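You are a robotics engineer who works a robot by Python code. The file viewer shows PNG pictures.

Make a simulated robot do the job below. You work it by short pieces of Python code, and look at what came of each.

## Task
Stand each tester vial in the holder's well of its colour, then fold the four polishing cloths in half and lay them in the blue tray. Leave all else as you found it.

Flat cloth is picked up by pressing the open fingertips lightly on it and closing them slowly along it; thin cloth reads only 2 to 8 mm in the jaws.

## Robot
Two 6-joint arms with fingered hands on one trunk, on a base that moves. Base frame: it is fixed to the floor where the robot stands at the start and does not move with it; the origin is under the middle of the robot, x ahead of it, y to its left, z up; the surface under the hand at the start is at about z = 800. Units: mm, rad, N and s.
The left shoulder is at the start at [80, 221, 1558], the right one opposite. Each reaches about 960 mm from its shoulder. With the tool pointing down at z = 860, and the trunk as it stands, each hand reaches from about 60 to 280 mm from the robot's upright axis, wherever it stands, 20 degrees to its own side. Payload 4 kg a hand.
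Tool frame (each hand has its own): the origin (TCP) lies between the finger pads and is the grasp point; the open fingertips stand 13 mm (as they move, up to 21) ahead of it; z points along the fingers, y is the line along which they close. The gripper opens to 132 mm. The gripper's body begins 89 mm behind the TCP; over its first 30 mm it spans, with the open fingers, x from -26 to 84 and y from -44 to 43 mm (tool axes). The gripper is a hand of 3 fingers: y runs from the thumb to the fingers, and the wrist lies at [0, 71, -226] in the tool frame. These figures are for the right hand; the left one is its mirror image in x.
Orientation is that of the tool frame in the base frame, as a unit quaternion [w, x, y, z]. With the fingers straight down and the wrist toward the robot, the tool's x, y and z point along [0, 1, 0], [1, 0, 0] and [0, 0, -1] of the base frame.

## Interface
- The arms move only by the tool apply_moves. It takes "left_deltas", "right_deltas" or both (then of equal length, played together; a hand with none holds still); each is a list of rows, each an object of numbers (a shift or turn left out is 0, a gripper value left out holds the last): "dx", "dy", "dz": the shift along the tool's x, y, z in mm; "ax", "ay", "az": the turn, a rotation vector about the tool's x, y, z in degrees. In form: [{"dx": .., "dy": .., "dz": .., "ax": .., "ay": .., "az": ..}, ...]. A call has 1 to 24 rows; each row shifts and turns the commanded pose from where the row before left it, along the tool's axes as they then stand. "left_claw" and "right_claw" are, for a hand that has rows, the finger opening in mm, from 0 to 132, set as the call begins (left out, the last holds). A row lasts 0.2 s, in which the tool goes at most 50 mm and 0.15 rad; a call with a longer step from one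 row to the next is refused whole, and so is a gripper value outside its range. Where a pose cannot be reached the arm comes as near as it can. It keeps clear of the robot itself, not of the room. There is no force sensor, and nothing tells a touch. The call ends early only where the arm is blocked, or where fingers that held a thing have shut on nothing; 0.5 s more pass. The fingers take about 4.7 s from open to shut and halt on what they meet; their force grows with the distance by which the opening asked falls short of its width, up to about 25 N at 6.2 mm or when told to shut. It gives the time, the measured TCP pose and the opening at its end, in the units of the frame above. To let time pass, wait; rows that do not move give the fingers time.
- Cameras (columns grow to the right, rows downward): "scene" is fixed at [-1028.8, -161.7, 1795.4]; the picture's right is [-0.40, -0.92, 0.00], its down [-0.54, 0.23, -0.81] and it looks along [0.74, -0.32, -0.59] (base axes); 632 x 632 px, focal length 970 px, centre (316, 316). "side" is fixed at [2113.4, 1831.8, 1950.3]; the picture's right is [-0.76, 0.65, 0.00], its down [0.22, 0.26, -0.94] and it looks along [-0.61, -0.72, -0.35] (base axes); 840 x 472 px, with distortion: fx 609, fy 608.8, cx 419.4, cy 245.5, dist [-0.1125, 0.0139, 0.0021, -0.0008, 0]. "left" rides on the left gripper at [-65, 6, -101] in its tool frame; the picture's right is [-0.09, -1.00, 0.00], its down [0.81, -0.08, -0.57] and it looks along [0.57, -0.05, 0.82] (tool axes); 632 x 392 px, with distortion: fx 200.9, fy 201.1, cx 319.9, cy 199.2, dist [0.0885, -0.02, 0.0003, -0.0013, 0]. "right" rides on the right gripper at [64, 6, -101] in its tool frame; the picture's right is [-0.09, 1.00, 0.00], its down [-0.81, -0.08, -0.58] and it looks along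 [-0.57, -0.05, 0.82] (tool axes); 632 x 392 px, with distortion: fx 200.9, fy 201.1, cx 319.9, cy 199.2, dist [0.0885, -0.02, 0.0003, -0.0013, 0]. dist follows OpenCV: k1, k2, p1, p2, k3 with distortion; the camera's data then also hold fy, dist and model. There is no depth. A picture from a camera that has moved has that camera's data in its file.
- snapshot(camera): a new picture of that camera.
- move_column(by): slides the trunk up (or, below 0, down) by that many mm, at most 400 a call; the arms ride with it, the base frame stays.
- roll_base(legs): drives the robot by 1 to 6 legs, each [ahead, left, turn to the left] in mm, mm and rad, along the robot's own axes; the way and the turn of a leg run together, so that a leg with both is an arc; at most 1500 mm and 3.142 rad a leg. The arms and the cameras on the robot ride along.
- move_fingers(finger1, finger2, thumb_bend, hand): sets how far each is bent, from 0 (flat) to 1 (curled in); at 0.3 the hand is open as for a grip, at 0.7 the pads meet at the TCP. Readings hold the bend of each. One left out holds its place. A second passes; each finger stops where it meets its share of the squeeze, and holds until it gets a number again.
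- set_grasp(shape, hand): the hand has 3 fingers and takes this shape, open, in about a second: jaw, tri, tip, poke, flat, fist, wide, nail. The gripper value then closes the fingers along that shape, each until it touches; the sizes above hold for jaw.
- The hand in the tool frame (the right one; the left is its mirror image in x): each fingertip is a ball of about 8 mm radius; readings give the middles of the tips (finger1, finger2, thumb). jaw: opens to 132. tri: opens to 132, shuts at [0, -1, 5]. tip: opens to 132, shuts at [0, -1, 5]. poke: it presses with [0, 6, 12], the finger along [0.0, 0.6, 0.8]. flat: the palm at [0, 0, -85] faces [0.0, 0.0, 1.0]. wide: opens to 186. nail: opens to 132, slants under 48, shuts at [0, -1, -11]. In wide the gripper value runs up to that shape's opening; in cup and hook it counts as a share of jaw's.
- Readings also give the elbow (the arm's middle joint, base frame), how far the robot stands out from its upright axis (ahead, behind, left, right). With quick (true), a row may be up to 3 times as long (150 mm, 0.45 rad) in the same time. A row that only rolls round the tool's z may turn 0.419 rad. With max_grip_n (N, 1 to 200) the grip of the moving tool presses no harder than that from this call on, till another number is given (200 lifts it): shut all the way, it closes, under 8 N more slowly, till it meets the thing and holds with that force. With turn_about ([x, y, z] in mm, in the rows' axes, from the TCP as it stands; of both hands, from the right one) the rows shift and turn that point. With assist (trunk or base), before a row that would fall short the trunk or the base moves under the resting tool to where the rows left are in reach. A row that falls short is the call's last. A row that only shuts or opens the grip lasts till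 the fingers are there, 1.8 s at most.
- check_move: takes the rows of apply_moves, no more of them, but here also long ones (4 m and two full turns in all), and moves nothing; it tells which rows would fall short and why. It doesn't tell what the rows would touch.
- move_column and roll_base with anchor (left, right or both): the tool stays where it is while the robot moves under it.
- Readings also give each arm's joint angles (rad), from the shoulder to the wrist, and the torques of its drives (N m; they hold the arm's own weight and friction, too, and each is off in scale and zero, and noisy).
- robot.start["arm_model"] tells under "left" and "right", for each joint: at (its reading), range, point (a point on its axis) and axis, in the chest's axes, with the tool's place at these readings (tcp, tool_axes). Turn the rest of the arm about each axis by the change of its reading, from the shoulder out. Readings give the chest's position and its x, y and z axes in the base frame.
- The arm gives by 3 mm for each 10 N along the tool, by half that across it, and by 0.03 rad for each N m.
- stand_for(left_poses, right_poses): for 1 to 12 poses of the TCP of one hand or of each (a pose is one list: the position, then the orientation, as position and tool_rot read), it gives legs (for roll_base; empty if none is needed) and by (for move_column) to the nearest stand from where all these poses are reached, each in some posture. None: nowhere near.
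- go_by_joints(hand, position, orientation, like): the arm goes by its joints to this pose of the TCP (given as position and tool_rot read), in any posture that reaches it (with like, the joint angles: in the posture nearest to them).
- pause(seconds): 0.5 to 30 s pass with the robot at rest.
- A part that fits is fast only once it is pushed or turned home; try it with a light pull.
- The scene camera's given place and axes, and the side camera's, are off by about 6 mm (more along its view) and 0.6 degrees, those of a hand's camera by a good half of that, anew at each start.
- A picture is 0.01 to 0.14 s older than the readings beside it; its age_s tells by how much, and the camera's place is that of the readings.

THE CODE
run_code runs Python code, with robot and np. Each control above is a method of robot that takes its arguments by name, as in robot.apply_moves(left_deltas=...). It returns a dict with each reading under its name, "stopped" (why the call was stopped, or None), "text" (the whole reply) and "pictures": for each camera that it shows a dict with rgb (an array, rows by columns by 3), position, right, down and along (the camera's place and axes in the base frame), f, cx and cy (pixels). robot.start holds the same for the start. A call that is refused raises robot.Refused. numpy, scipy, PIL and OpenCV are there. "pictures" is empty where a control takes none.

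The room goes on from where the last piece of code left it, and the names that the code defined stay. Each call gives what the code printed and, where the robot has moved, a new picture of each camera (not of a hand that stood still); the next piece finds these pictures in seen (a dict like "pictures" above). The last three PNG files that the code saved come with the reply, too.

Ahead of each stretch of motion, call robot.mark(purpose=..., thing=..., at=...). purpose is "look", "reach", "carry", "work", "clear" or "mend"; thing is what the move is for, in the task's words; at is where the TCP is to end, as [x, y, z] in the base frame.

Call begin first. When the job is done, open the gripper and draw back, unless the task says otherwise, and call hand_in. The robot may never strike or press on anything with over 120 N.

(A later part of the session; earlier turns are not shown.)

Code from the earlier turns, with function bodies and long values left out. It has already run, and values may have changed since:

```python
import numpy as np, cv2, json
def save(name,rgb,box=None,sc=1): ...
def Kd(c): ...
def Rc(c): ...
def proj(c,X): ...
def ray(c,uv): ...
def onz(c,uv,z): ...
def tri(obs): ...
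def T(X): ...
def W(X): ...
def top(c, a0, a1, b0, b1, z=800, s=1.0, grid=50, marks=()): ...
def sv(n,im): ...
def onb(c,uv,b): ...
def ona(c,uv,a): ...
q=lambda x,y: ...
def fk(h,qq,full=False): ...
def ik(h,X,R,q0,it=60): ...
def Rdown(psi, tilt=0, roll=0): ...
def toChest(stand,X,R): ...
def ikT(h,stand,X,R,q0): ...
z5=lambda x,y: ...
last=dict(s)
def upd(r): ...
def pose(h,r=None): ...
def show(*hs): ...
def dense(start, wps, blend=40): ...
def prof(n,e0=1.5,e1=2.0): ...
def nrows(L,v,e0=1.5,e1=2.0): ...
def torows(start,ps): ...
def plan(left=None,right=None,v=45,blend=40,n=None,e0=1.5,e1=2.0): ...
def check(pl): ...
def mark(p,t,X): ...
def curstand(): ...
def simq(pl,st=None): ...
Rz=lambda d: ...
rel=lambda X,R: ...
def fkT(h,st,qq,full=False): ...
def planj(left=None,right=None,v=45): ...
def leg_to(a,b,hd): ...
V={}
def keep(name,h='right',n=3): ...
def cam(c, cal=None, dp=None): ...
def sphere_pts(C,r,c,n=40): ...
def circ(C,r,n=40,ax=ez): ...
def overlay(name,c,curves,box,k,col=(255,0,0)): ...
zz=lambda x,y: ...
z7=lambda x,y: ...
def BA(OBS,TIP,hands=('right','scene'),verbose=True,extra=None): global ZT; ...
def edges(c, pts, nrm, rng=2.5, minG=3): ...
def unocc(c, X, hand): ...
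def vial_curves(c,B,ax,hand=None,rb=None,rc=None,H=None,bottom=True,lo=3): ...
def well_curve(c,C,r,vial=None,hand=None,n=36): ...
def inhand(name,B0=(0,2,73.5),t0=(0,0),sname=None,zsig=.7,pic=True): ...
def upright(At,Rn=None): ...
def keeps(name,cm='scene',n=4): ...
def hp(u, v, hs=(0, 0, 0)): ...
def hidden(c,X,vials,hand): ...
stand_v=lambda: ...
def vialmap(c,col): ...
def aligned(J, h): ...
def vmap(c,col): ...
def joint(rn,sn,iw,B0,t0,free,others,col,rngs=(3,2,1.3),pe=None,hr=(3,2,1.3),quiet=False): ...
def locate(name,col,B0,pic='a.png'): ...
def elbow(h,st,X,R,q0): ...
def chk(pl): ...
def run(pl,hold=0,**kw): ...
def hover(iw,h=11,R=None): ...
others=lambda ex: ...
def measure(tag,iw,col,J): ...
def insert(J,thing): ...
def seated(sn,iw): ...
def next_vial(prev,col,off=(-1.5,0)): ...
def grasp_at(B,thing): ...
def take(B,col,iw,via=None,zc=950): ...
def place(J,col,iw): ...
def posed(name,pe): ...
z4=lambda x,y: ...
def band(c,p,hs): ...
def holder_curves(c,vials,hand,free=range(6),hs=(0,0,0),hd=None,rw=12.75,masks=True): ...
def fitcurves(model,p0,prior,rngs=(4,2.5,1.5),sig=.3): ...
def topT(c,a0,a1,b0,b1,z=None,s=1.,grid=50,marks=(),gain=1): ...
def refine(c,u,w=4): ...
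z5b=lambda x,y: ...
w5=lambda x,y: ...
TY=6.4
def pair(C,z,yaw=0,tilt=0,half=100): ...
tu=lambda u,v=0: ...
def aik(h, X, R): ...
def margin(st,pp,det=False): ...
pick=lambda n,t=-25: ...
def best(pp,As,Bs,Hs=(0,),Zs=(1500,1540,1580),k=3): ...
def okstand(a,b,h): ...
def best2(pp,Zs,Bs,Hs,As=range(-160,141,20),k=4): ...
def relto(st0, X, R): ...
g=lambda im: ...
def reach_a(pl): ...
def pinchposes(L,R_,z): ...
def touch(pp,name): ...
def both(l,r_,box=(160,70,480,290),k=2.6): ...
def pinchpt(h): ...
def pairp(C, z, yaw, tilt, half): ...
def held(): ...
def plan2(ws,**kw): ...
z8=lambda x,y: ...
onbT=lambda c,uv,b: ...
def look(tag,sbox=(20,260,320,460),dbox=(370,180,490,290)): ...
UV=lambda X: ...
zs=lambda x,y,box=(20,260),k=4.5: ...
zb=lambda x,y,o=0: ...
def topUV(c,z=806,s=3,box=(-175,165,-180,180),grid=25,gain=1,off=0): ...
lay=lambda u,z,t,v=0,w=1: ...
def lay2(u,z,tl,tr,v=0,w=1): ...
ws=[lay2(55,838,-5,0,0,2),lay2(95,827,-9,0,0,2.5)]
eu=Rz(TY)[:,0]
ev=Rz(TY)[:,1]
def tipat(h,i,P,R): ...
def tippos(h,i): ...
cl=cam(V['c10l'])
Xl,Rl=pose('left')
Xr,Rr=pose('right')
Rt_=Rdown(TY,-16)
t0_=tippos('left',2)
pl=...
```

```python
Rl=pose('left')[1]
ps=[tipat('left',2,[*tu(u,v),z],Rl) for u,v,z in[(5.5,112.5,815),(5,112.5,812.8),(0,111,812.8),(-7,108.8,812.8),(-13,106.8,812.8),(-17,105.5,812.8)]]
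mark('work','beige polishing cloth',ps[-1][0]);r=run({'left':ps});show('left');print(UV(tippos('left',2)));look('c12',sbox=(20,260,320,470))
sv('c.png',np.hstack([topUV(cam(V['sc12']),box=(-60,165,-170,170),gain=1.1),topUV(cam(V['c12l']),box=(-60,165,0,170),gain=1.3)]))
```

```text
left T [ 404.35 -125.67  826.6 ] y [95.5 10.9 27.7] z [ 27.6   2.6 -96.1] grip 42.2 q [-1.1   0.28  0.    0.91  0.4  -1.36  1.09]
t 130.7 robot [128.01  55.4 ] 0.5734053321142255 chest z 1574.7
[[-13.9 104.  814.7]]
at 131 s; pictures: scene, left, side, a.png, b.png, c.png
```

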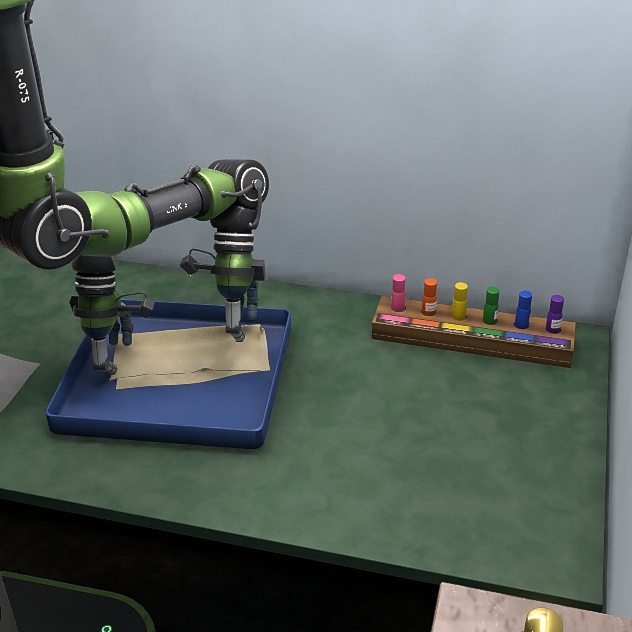

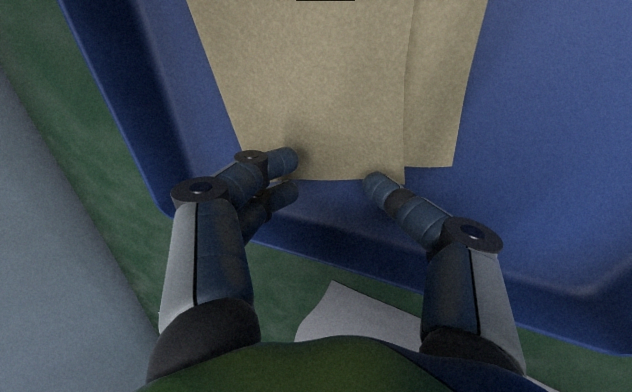

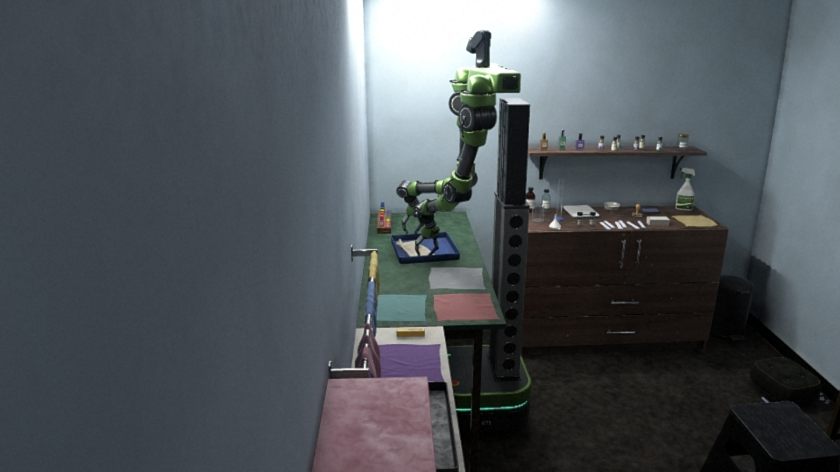

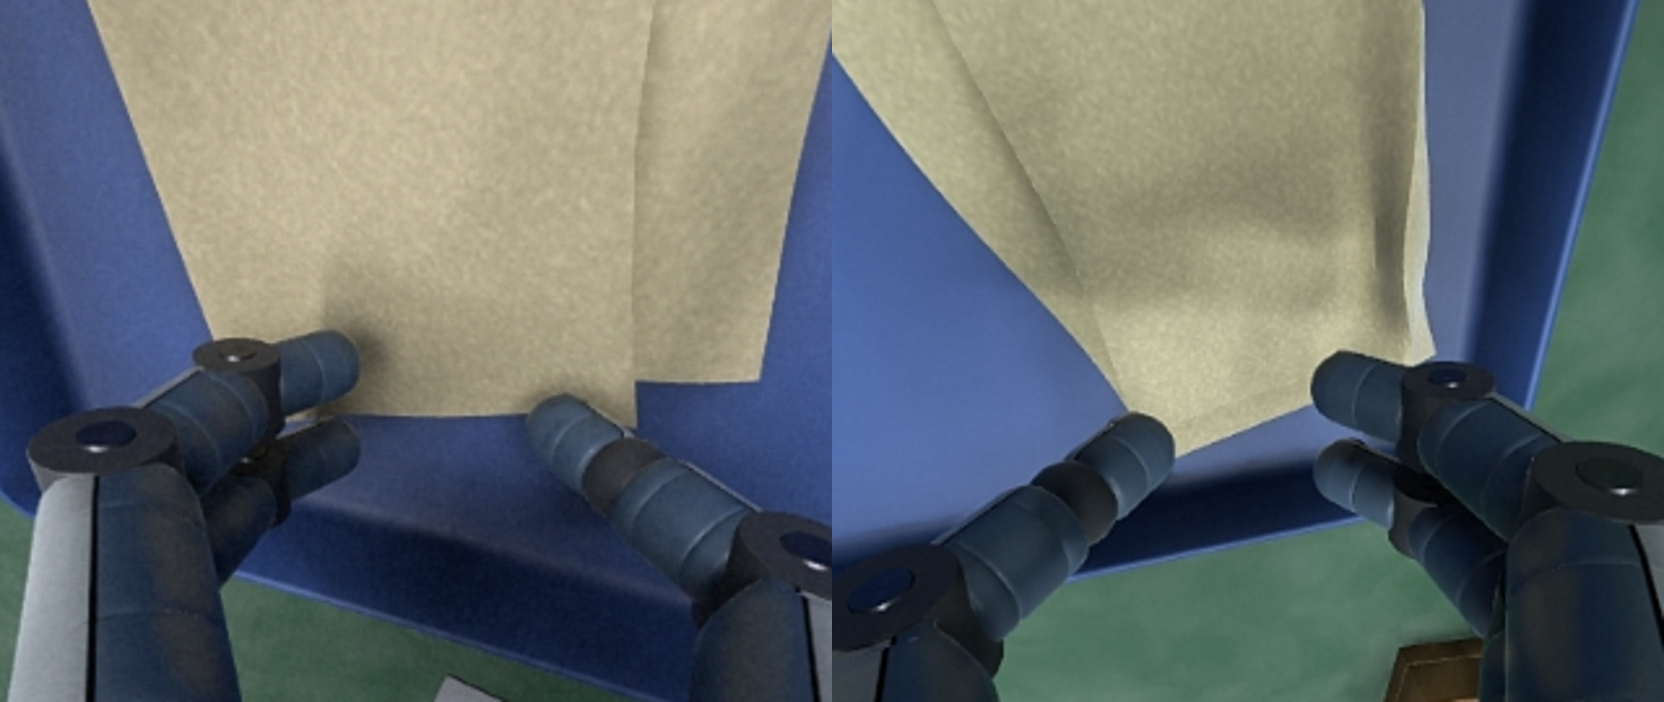

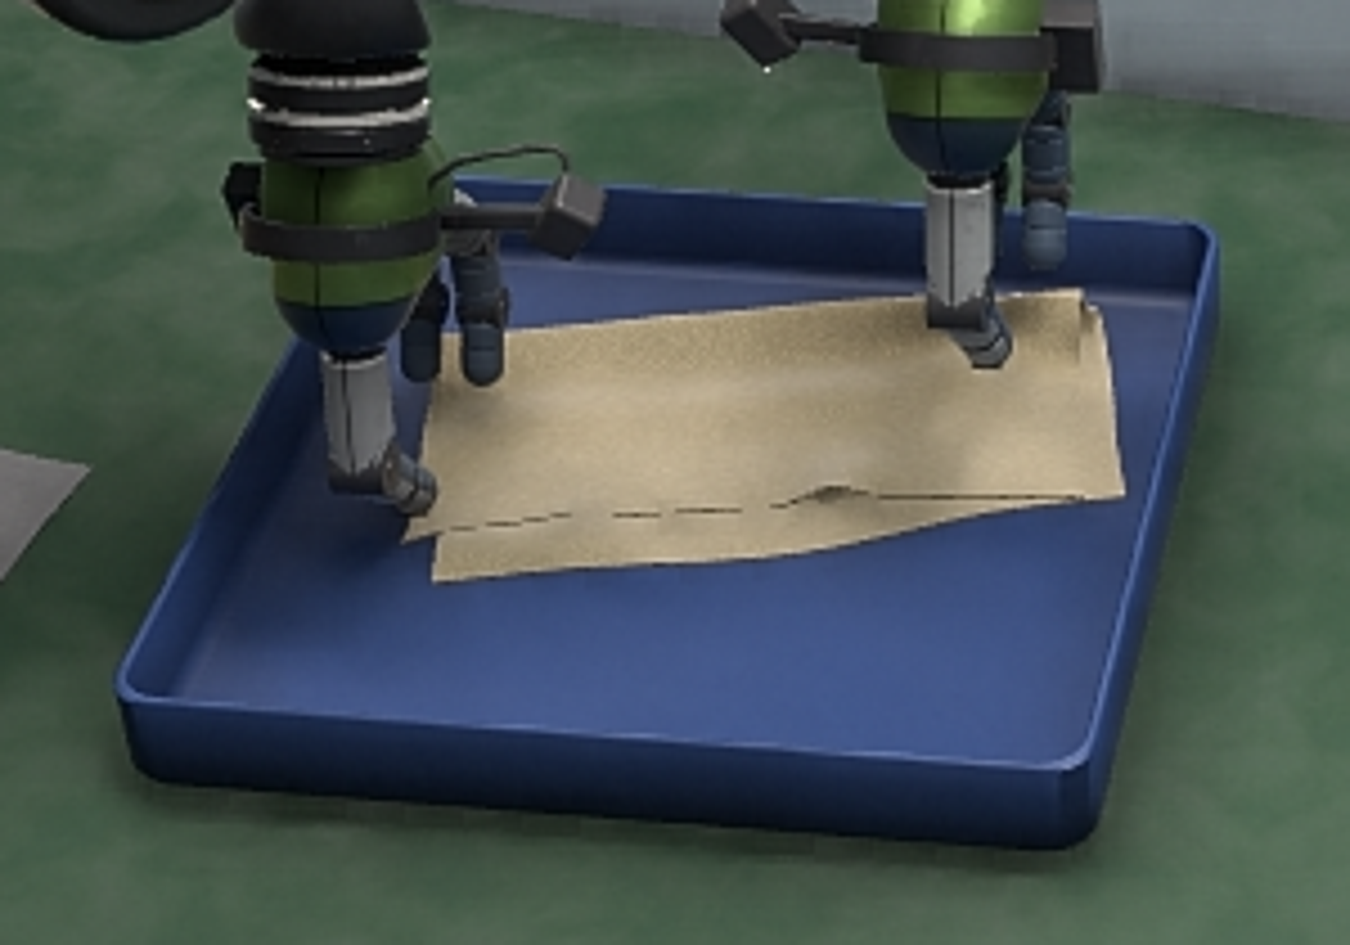

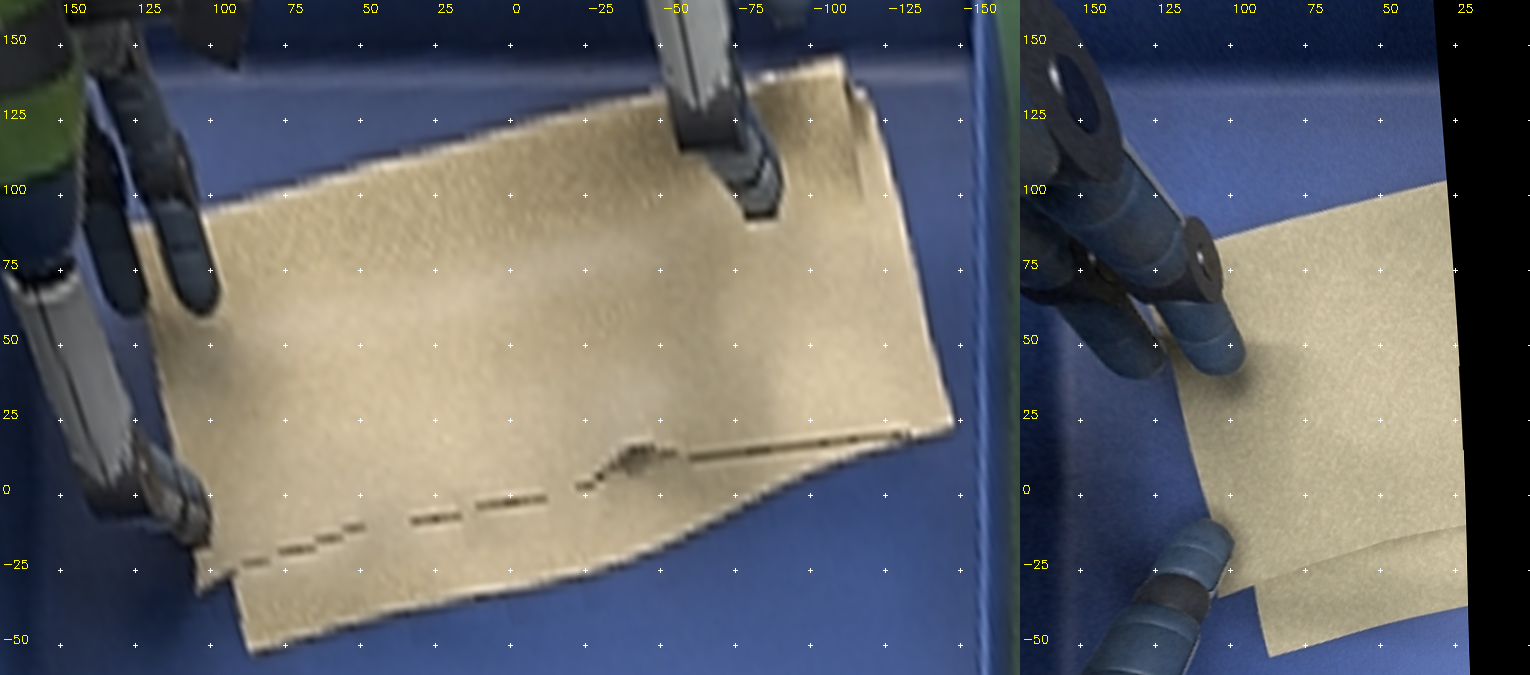

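```python
sv('a.png',np.hstack([topT(cam(V['c3l']),400,700,110,300,s=3,gain=1.3,z=802),topT(cam(V['c3r']),400,700,-50,140,s=3,gain=1.2,z=802)]))
for k in('c2l','c3l','c2r','c3r'):
    X,R=V[k]['tool'];print(k,(X+V[k]['tips']@R.T).round(1).tolist())
print('near left corner',onz(cam(V['dc3']),[(416,290)],802))
save('b.png',V['dc3']['rgb'],(365,250,445,305),14)
```

```text
c2l [[593.6, 209.7, 809.5], [594.3, 233.6, 809.7], [517.9, 223.4, 809.5]]
c3l [[578.4, 209.3, 809.6], [580.8, 233.8, 809.6], [567.7, 222.2, 816.1]]
c2r [[590.9, 35.1, 809.1], [590.1, 11.6, 809.4], [513.9, 24.5, 810.3]]
c3r [[549.4, 36.1, 811.2], [556.7, 13.2, 810.8], [537.5, 25.4, 811.1]]
near left corner [[461.94 258.87 802.  ]]
at 131 s; pictures: a.png, b.png
```

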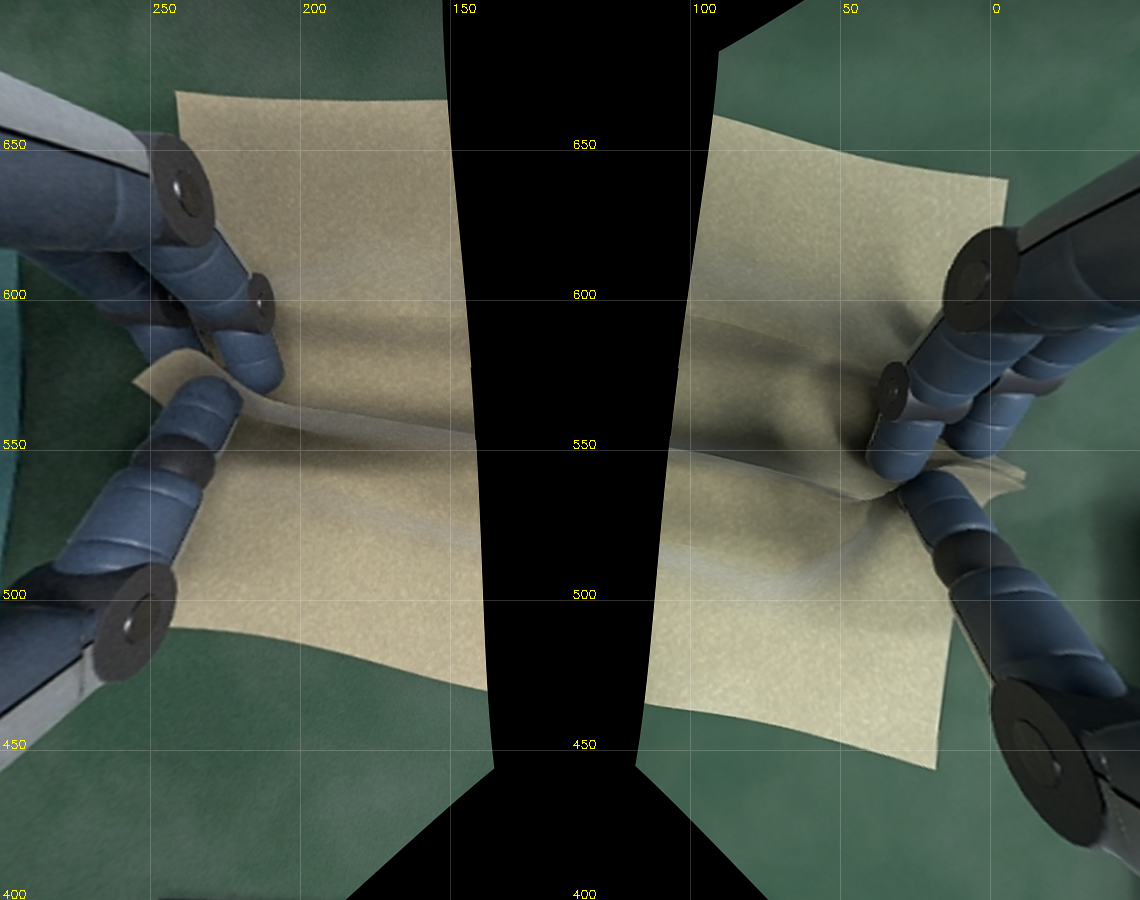

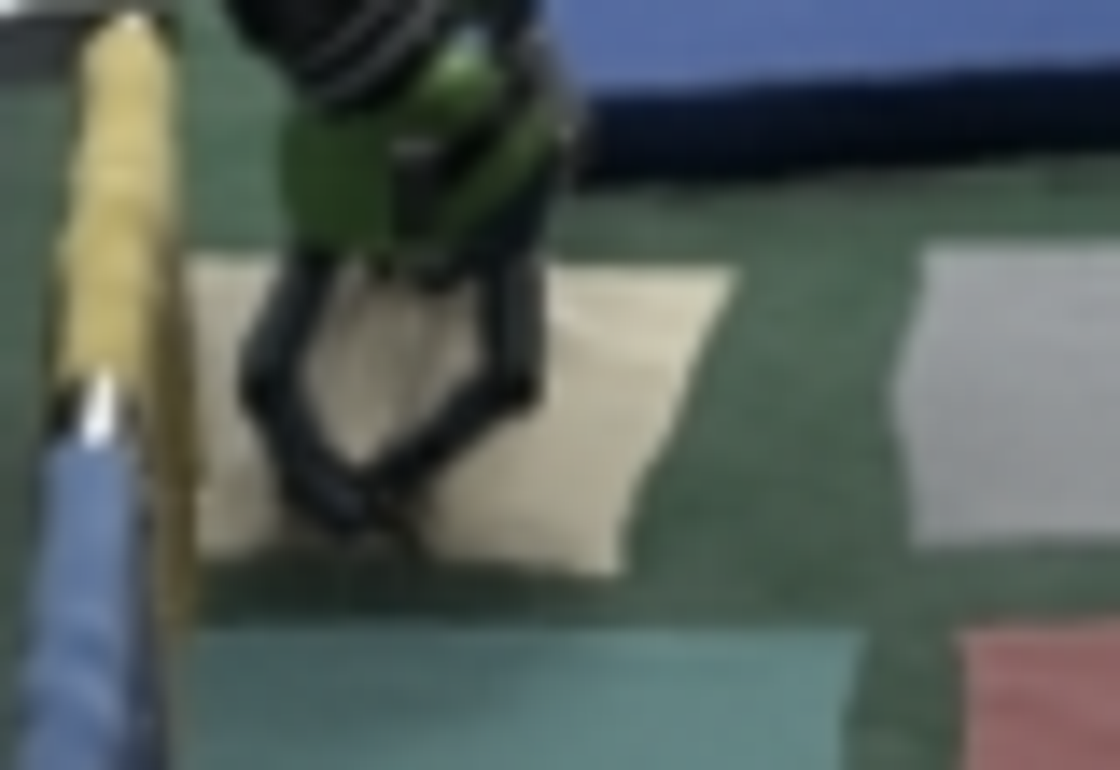

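```python
keep('c12r',n=6);keeps('sc12',n=6)
sv('a.png',np.hstack([topUV(cam(V['c12r']),box=(-10,160,-175,-70),gain=2.2,off=60,s=6,z=807,grid=10),topUV(cam(V['sc12']),box=(-10,160,-175,-70),gain=2,off=70,s=6,z=807,grid=10)]))
S=cam(V['sc12']);print('rim',UV(onz(S,[zs(200,706),zs(1000,768),zs(700,193),zs(1170,222),zs(1143,520),zs(195,560)],836.5)))
```

```text
rim [[-158.   129.8  836.5]
 [-156.9 -139.   836.5]
 [ 149.5   37.8  836.5]
 [ 150.8 -145.2  836.5]
 [ -26.6 -164.3  836.5]
 [ -85.5  157.   836.5]]
at 131 s; pictures: a.png
```

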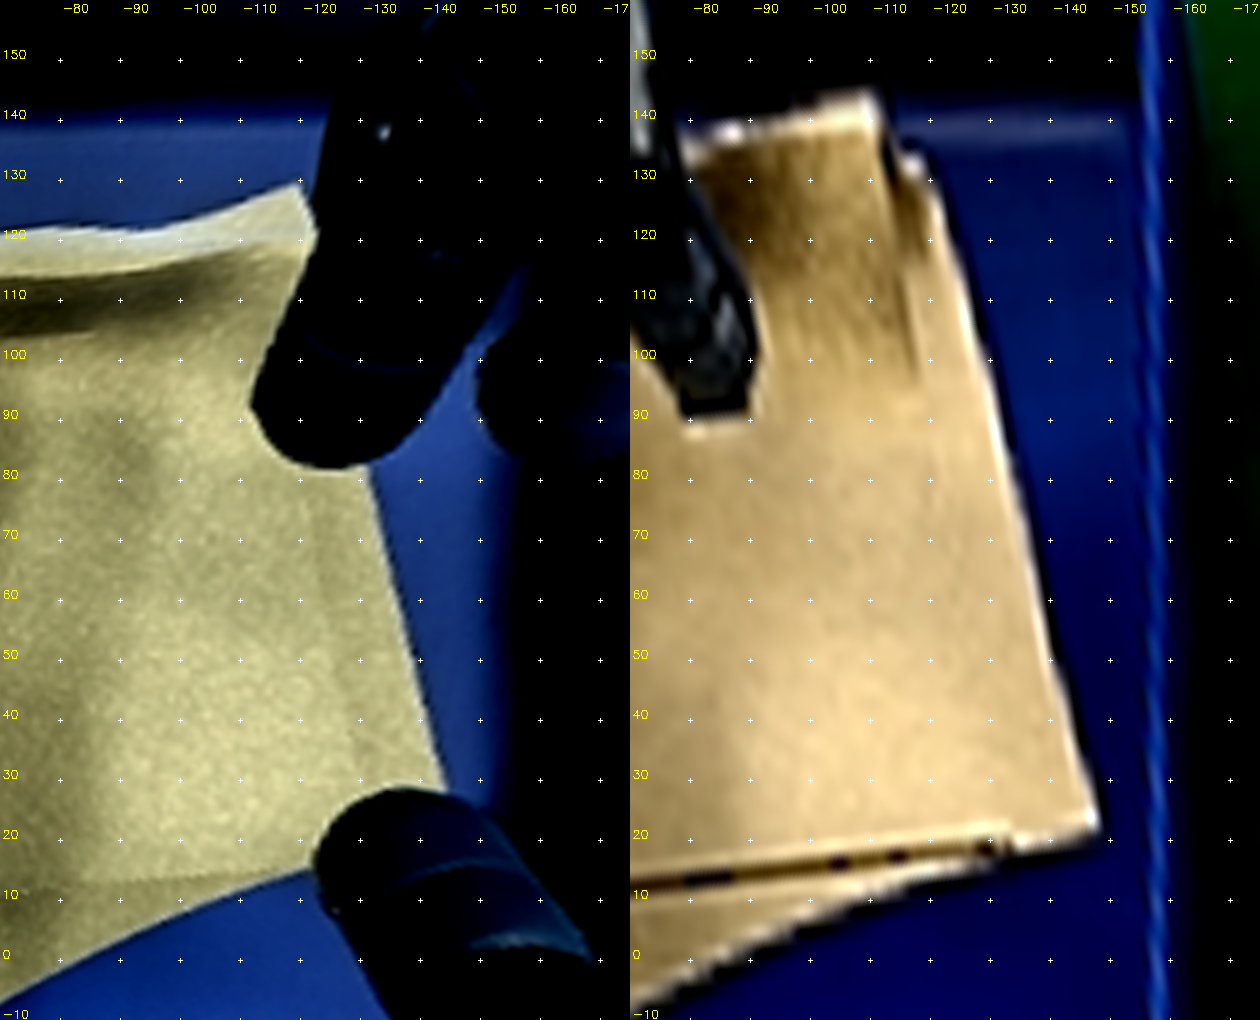

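```python
Rp=Rdown(TY+24.8,-2);th=np.array([0,-43.3,4.1]);Xp=np.r_[tu(30,-140),813.2]-Rp@th
pl=plan(right=[(Xp+[0,0,24],Rp),(Xp+[0,0,5],Rp)],v=22,blend=10);pl['right']+=[(Xp+[0,0,1.5],Rp),(Xp,Rp)];simq(pl)
if chk(pl):
    mark('work','beige polishing cloth',Xp);r=run(pl,right_claw=70);show('right');print('err',pose('right')[0]-Xp,[UV(tippos('right',i)) for i in range(3)]);look('c13',sbox=(20,260,320,470))
    sv('c.png',np.hstack([topUV(cam(V['sc13']),box=(-70,165,-170,170),gain=1.1),topUV(cam(V['c13r']),box=(-70,165,-170,0),gain=1.6,off=30)]))
```

```text
right 12 rows maxerr 0.2 min [ 0.42 -0.12  0.    1.16 -0.53 -1.85 -0.91] max [ 0.51  0.04  0.    1.54 -0.32 -1.63 -0.65] end [ 0.42  0.04  0.    1.16 -0.53 -1.63 -0.87]
check: ok
right T [ 486.28 -344.1   819.9 ] y [85.6 51.7  3. ] z [   2.7    1.3 -100. ] grip 69.3 q [ 0.41  0.04  0.    1.18 -0.53 -1.64 -0.87]
t 133.5 robot [128.01  55.4 ] 0.5161095526011432 chest z 1574.7
err [-0.03  0.34  1.09] [array([[103. , -92.3, 816.1]]), array([[ 113.2, -114.6,  816.1]]), array([[  29.4, -139.9,  815. ]])]
at 134 s; pictures: scene, right, side, a.png, b.png, c.png
```

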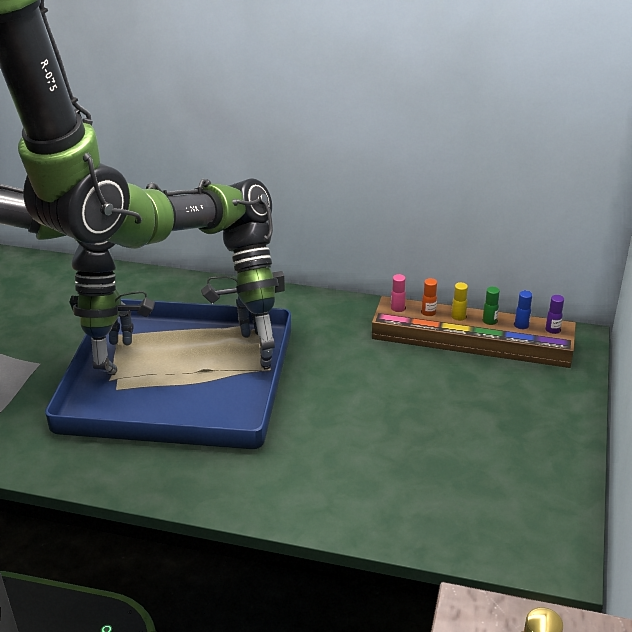

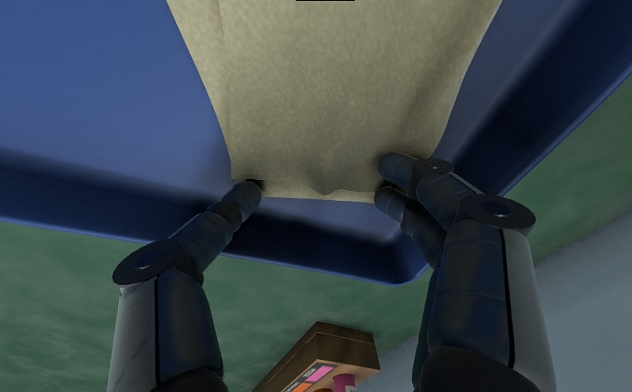

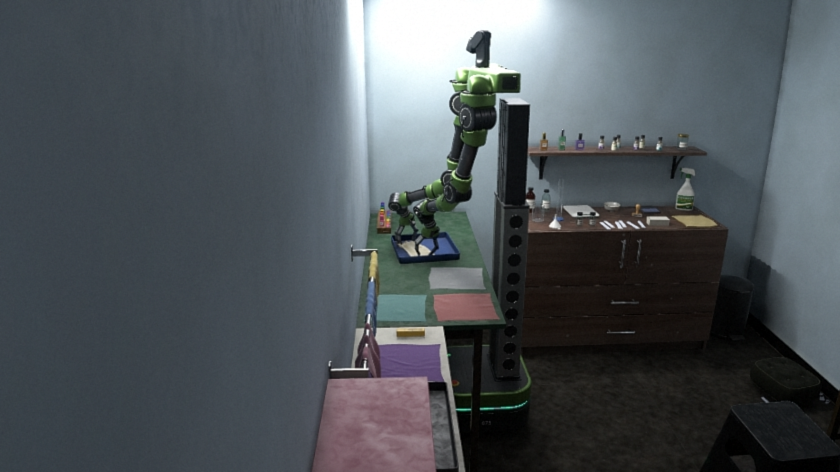

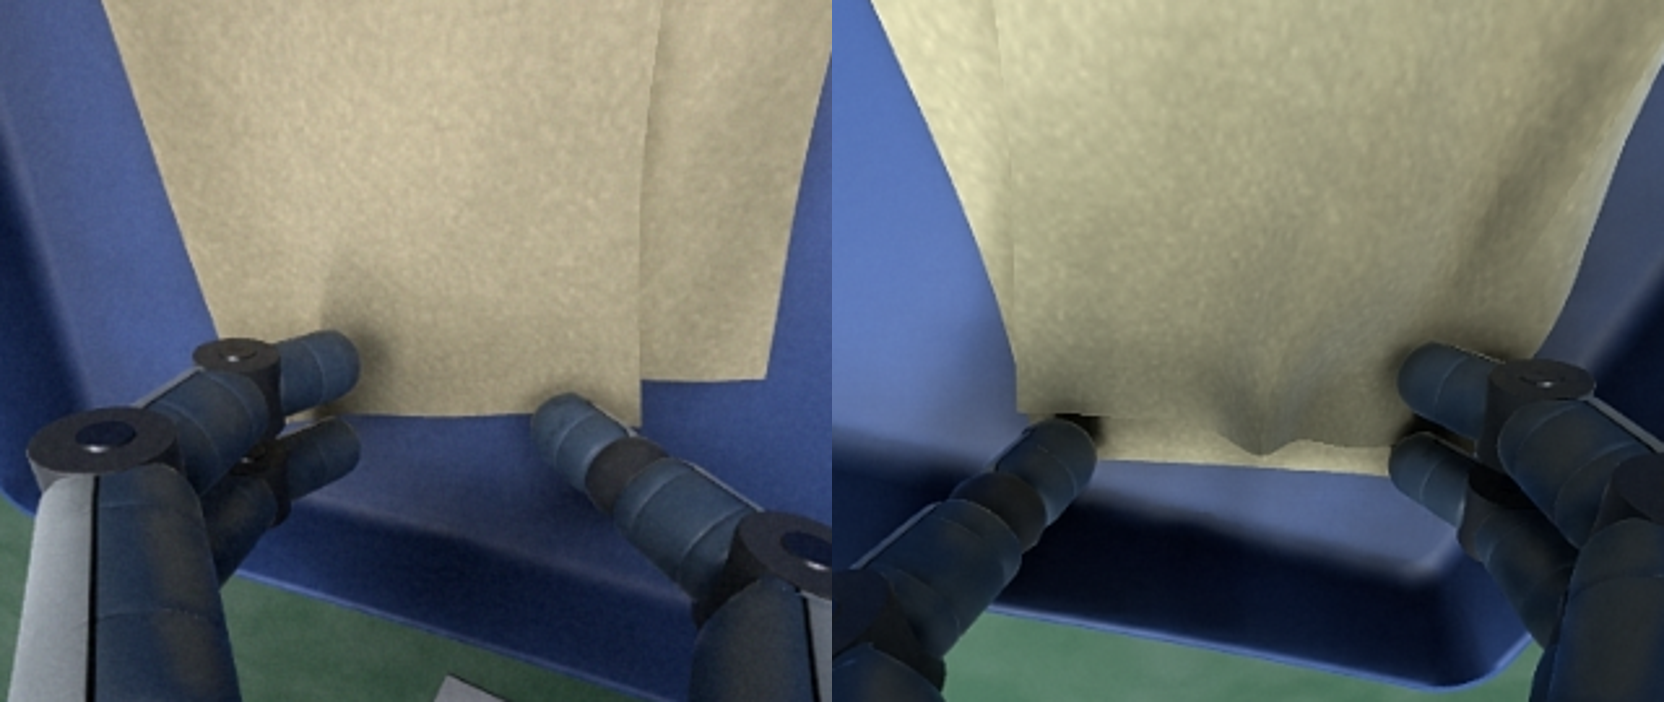

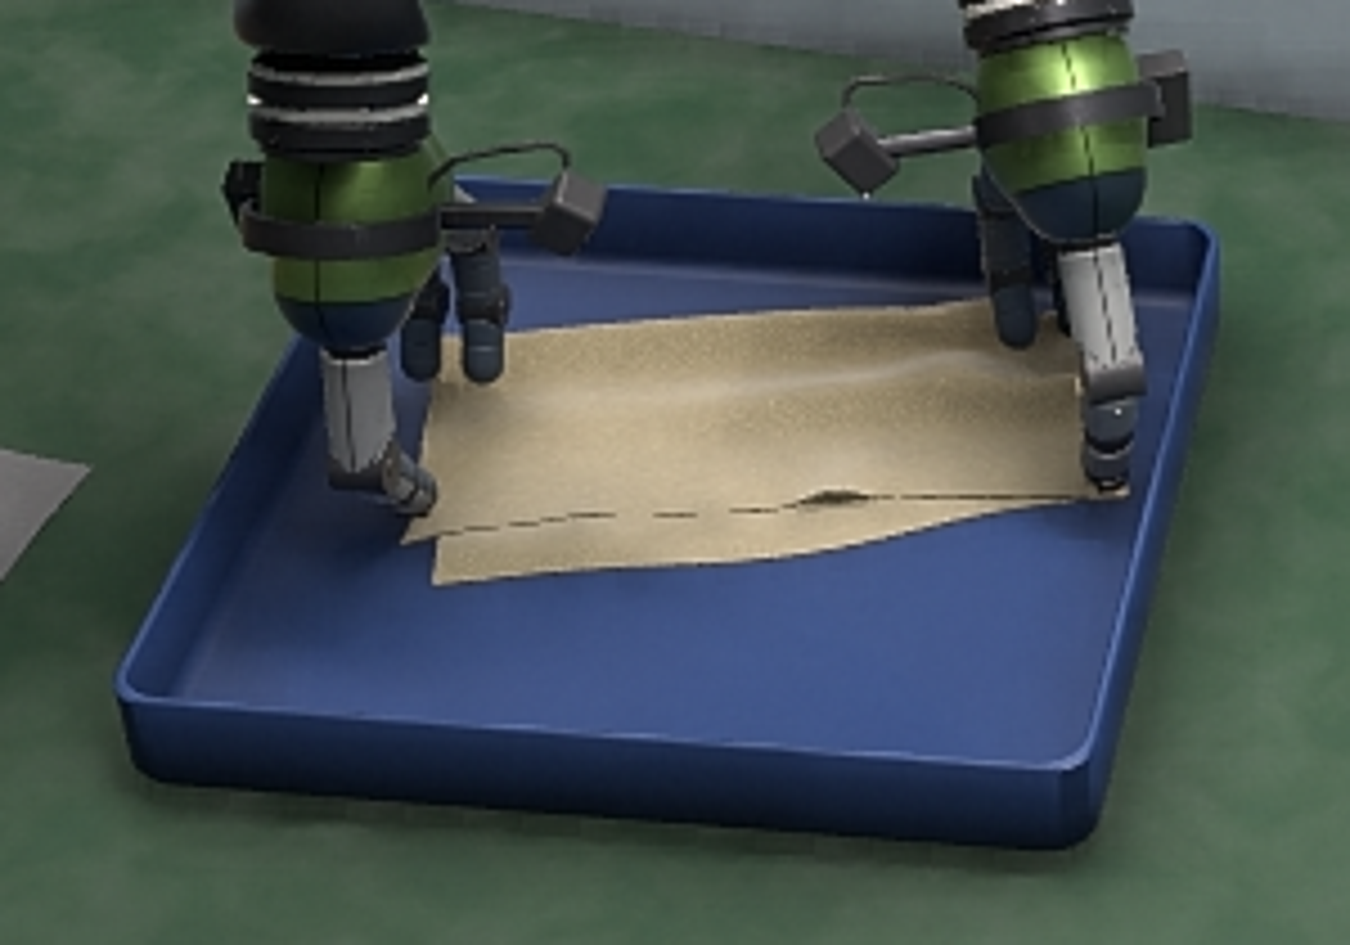

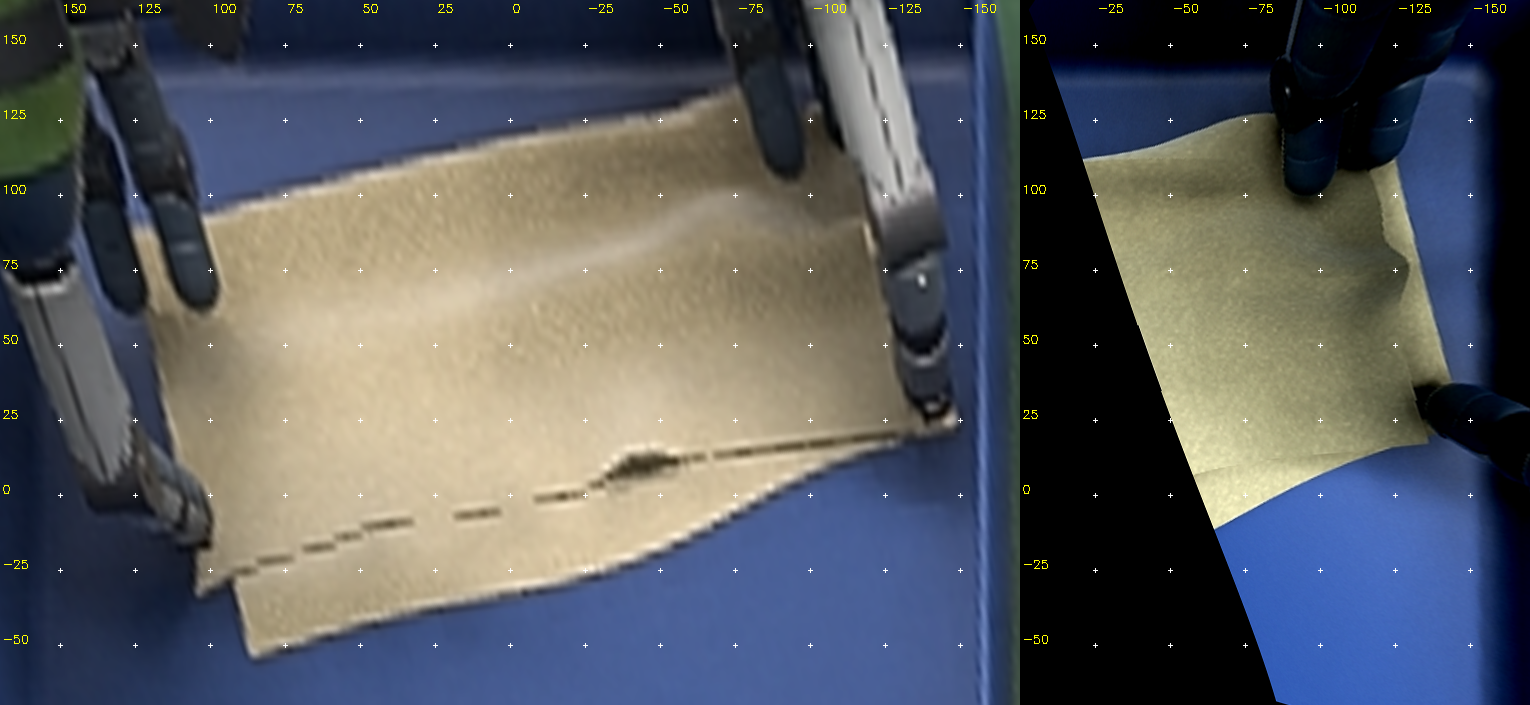

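```python
def about(Pz,deg,C,d=(0,0,0)):
    M=Rz(deg);C=np.r_[C[:2],0];return (M@(Pz[0]-C)+C+d,M@Pz[1])
Cp=(tippos('right',0)+tippos('right',1))/2;Pr=pose('right');Pr=(Pr[0]-[0,0,.3],Pr[1])
ps=[about(Pr,-a,Cp) for a in(1,2.5,4,5.3,6)]
r=run({'right':ps});show('right');look('c14',sbox=(20,260,320,470))
sv('c.png',np.hstack([topUV(cam(V['sc14']),box=(-70,165,-170,170),gain=1.1),topUV(cam(V['c14l']),box=(-70,165,0,170),gain=1.6,off=30)]))
```

```text
right T [ 484.37 -340.27  819.8 ] y [90.3 42.8  3. ] z [   2.8    1.2 -100. ] grip 69.6 q [ 0.41  0.05  0.    1.17 -0.49 -1.68 -0.79]
t 134.9 robot [128.01  55.4 ] 0.5734053321142255 chest z 1574.6
at 135 s; pictures: scene, right, side, a.png, b.png, c.png
```

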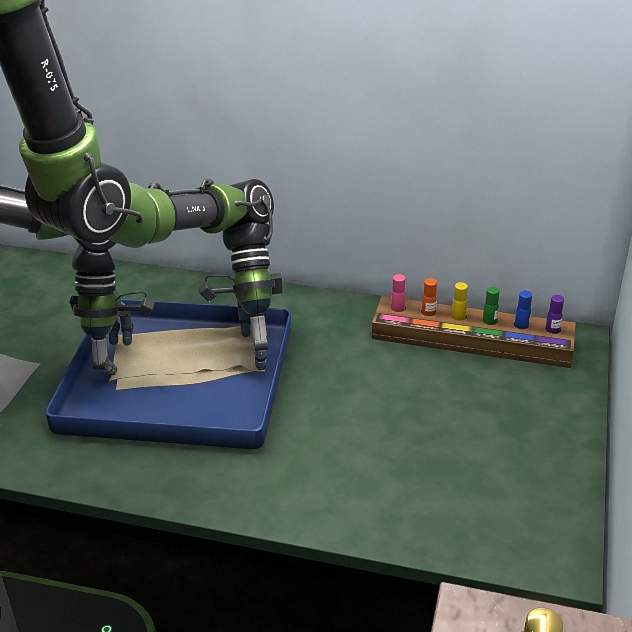

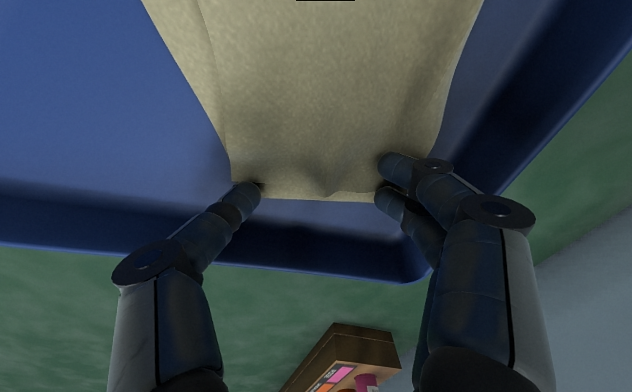

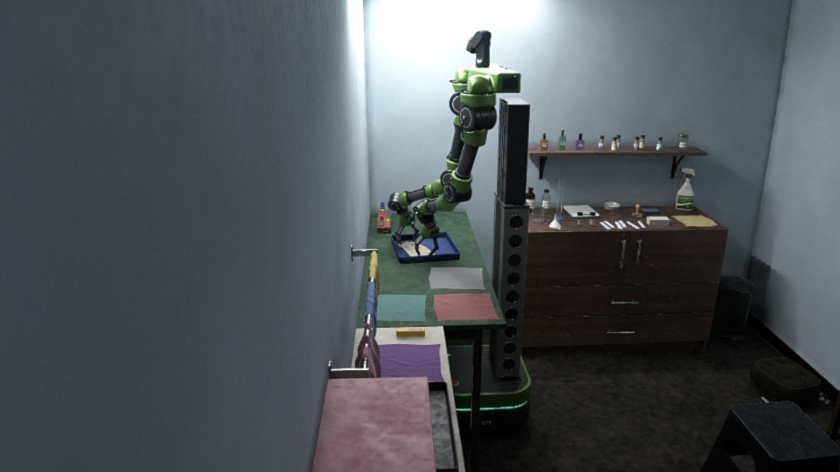

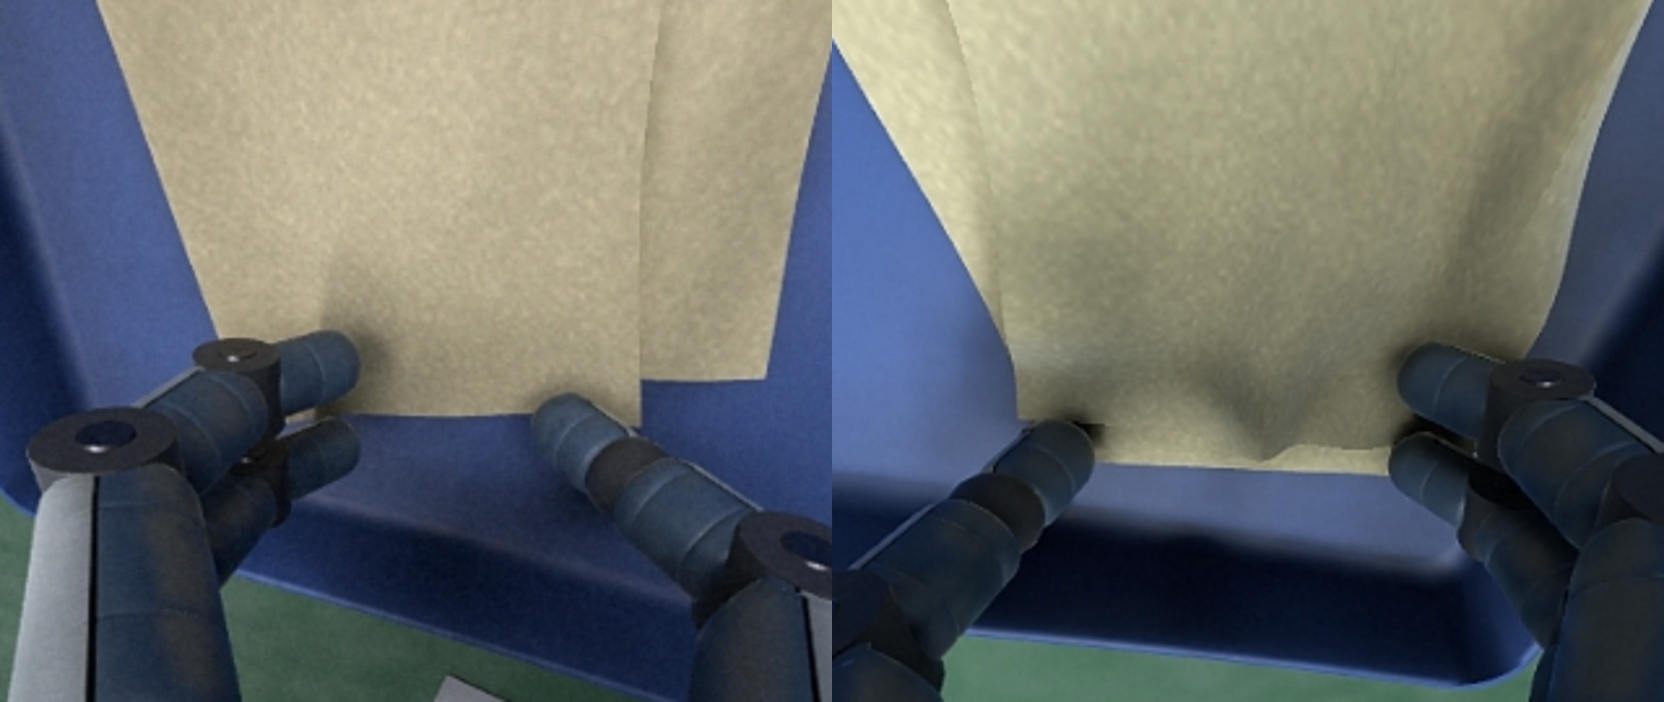

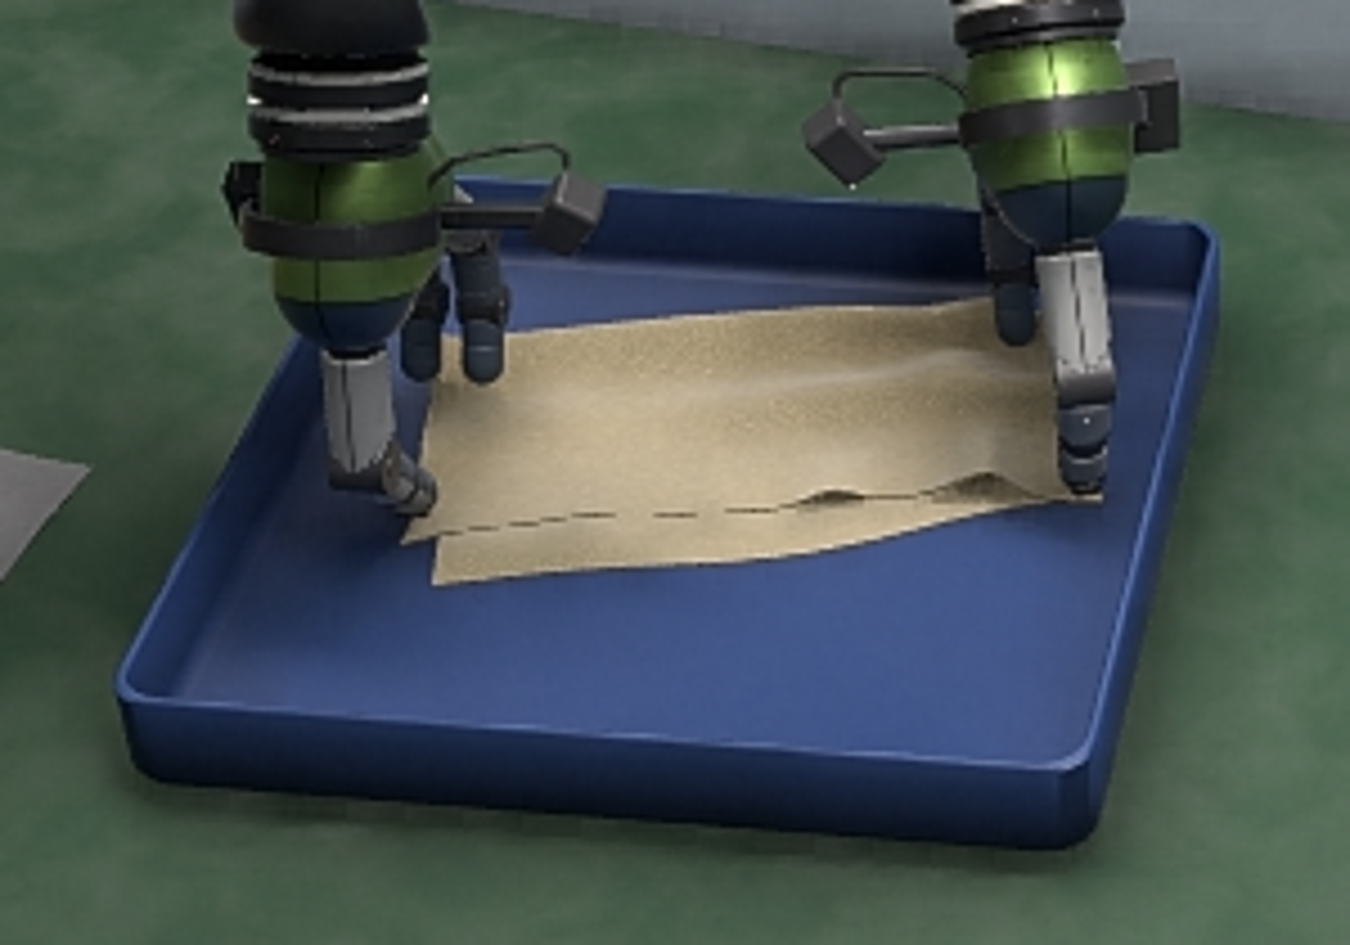

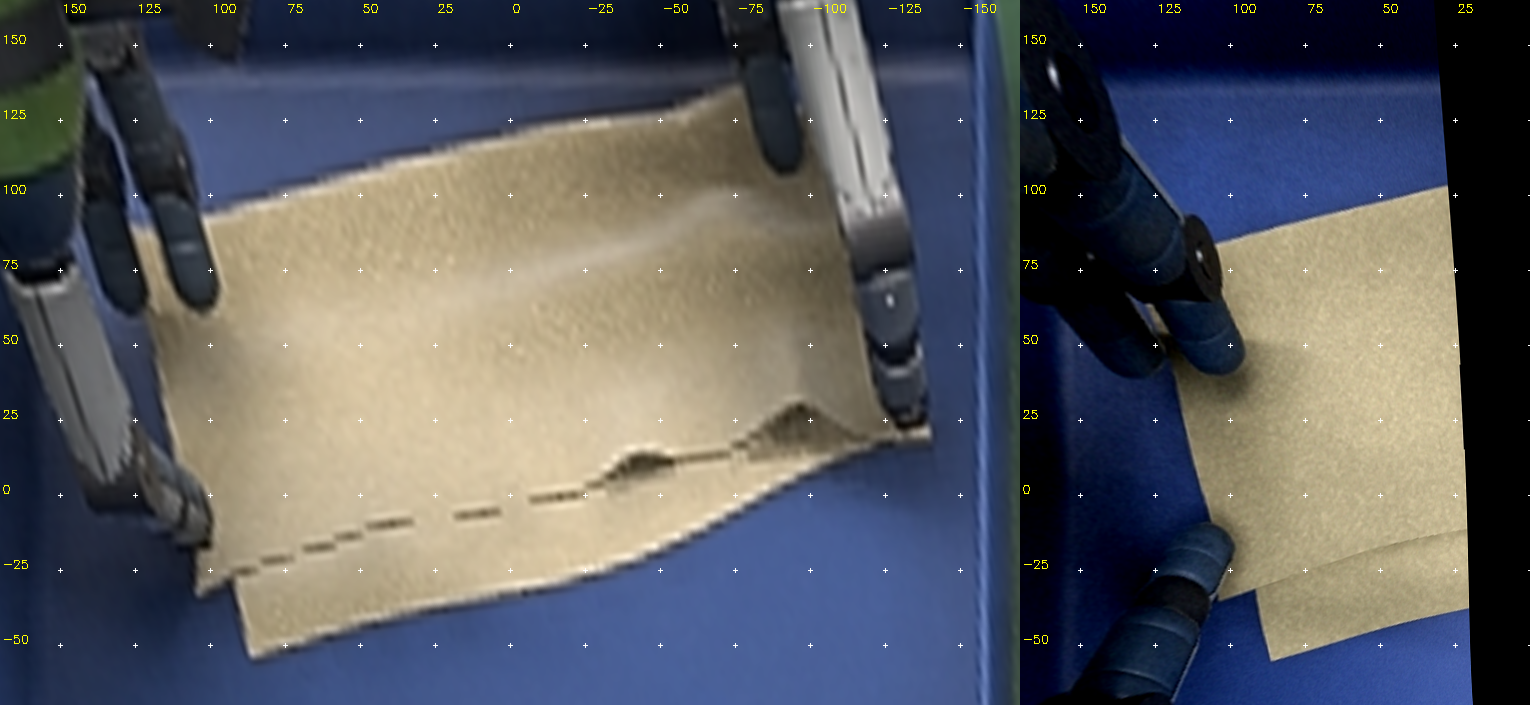

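```python
tl=tippos('left',2);tl[2]=813.3;Rl2=Rdown(TY,-2.2);Pl=tipat('left',2,tl,Rl2);Pl0=pose('left');Pr=pose('right');Pr=(Pr[0]-[0,0,.3],Pr[1])
sh=-3*ev
L=[tipat('left',2,tl,Rdown(TY,t)) for t in(-11,-5,-2.2)]+[about(Pl,-13*u,Cp,sh*u) for u in(.15,.4,.65,.87,1)]
Rr_=[Pr]*3+[about(Pr,-7*max(0,(u-.3)/.7),Cp,sh*u) for u in(.15,.4,.65,.87,1)]
pl={'left':L,'right':Rr_};simq(pl)
if chk(pl):
    mark('work','beige polishing cloth',L[-1][0]);r=run(pl);show();look('c15',sbox=(20,260,320,470))
    sv('c.png',topUV(cam(V['sc15']),box=(-70,165,-170,170),gain=1.1))
```

```text
left 8 rows maxerr 5.3 min [-1.06  0.35  0.    0.11  0.46 -1.42  0.55] max [-0.91  0.7   0.    0.79  0.59 -1.33  1.02] end [-0.91  0.7   0.    0.11  0.46 -1.33  0.55]
right 8 rows maxerr 0.1 min [ 0.42  0.05  0.    1.15 -0.49 -1.72 -0.79] max [ 0.43  0.06  0.    1.16 -0.44 -1.67 -0.7 ] end [ 0.43  0.06  0.    1.15 -0.44 -1.72 -0.7 ]
check: ['left hand would fall short: row 8 (row 8: the arm is stretched; short by 6.0 mm and 0.017 rad; the last pose is in reach with the trunk moved by -100.0 mm; with assist the robot looks for a place from which the rows are in reach)']
at 135 s; pictures: scene, side
```

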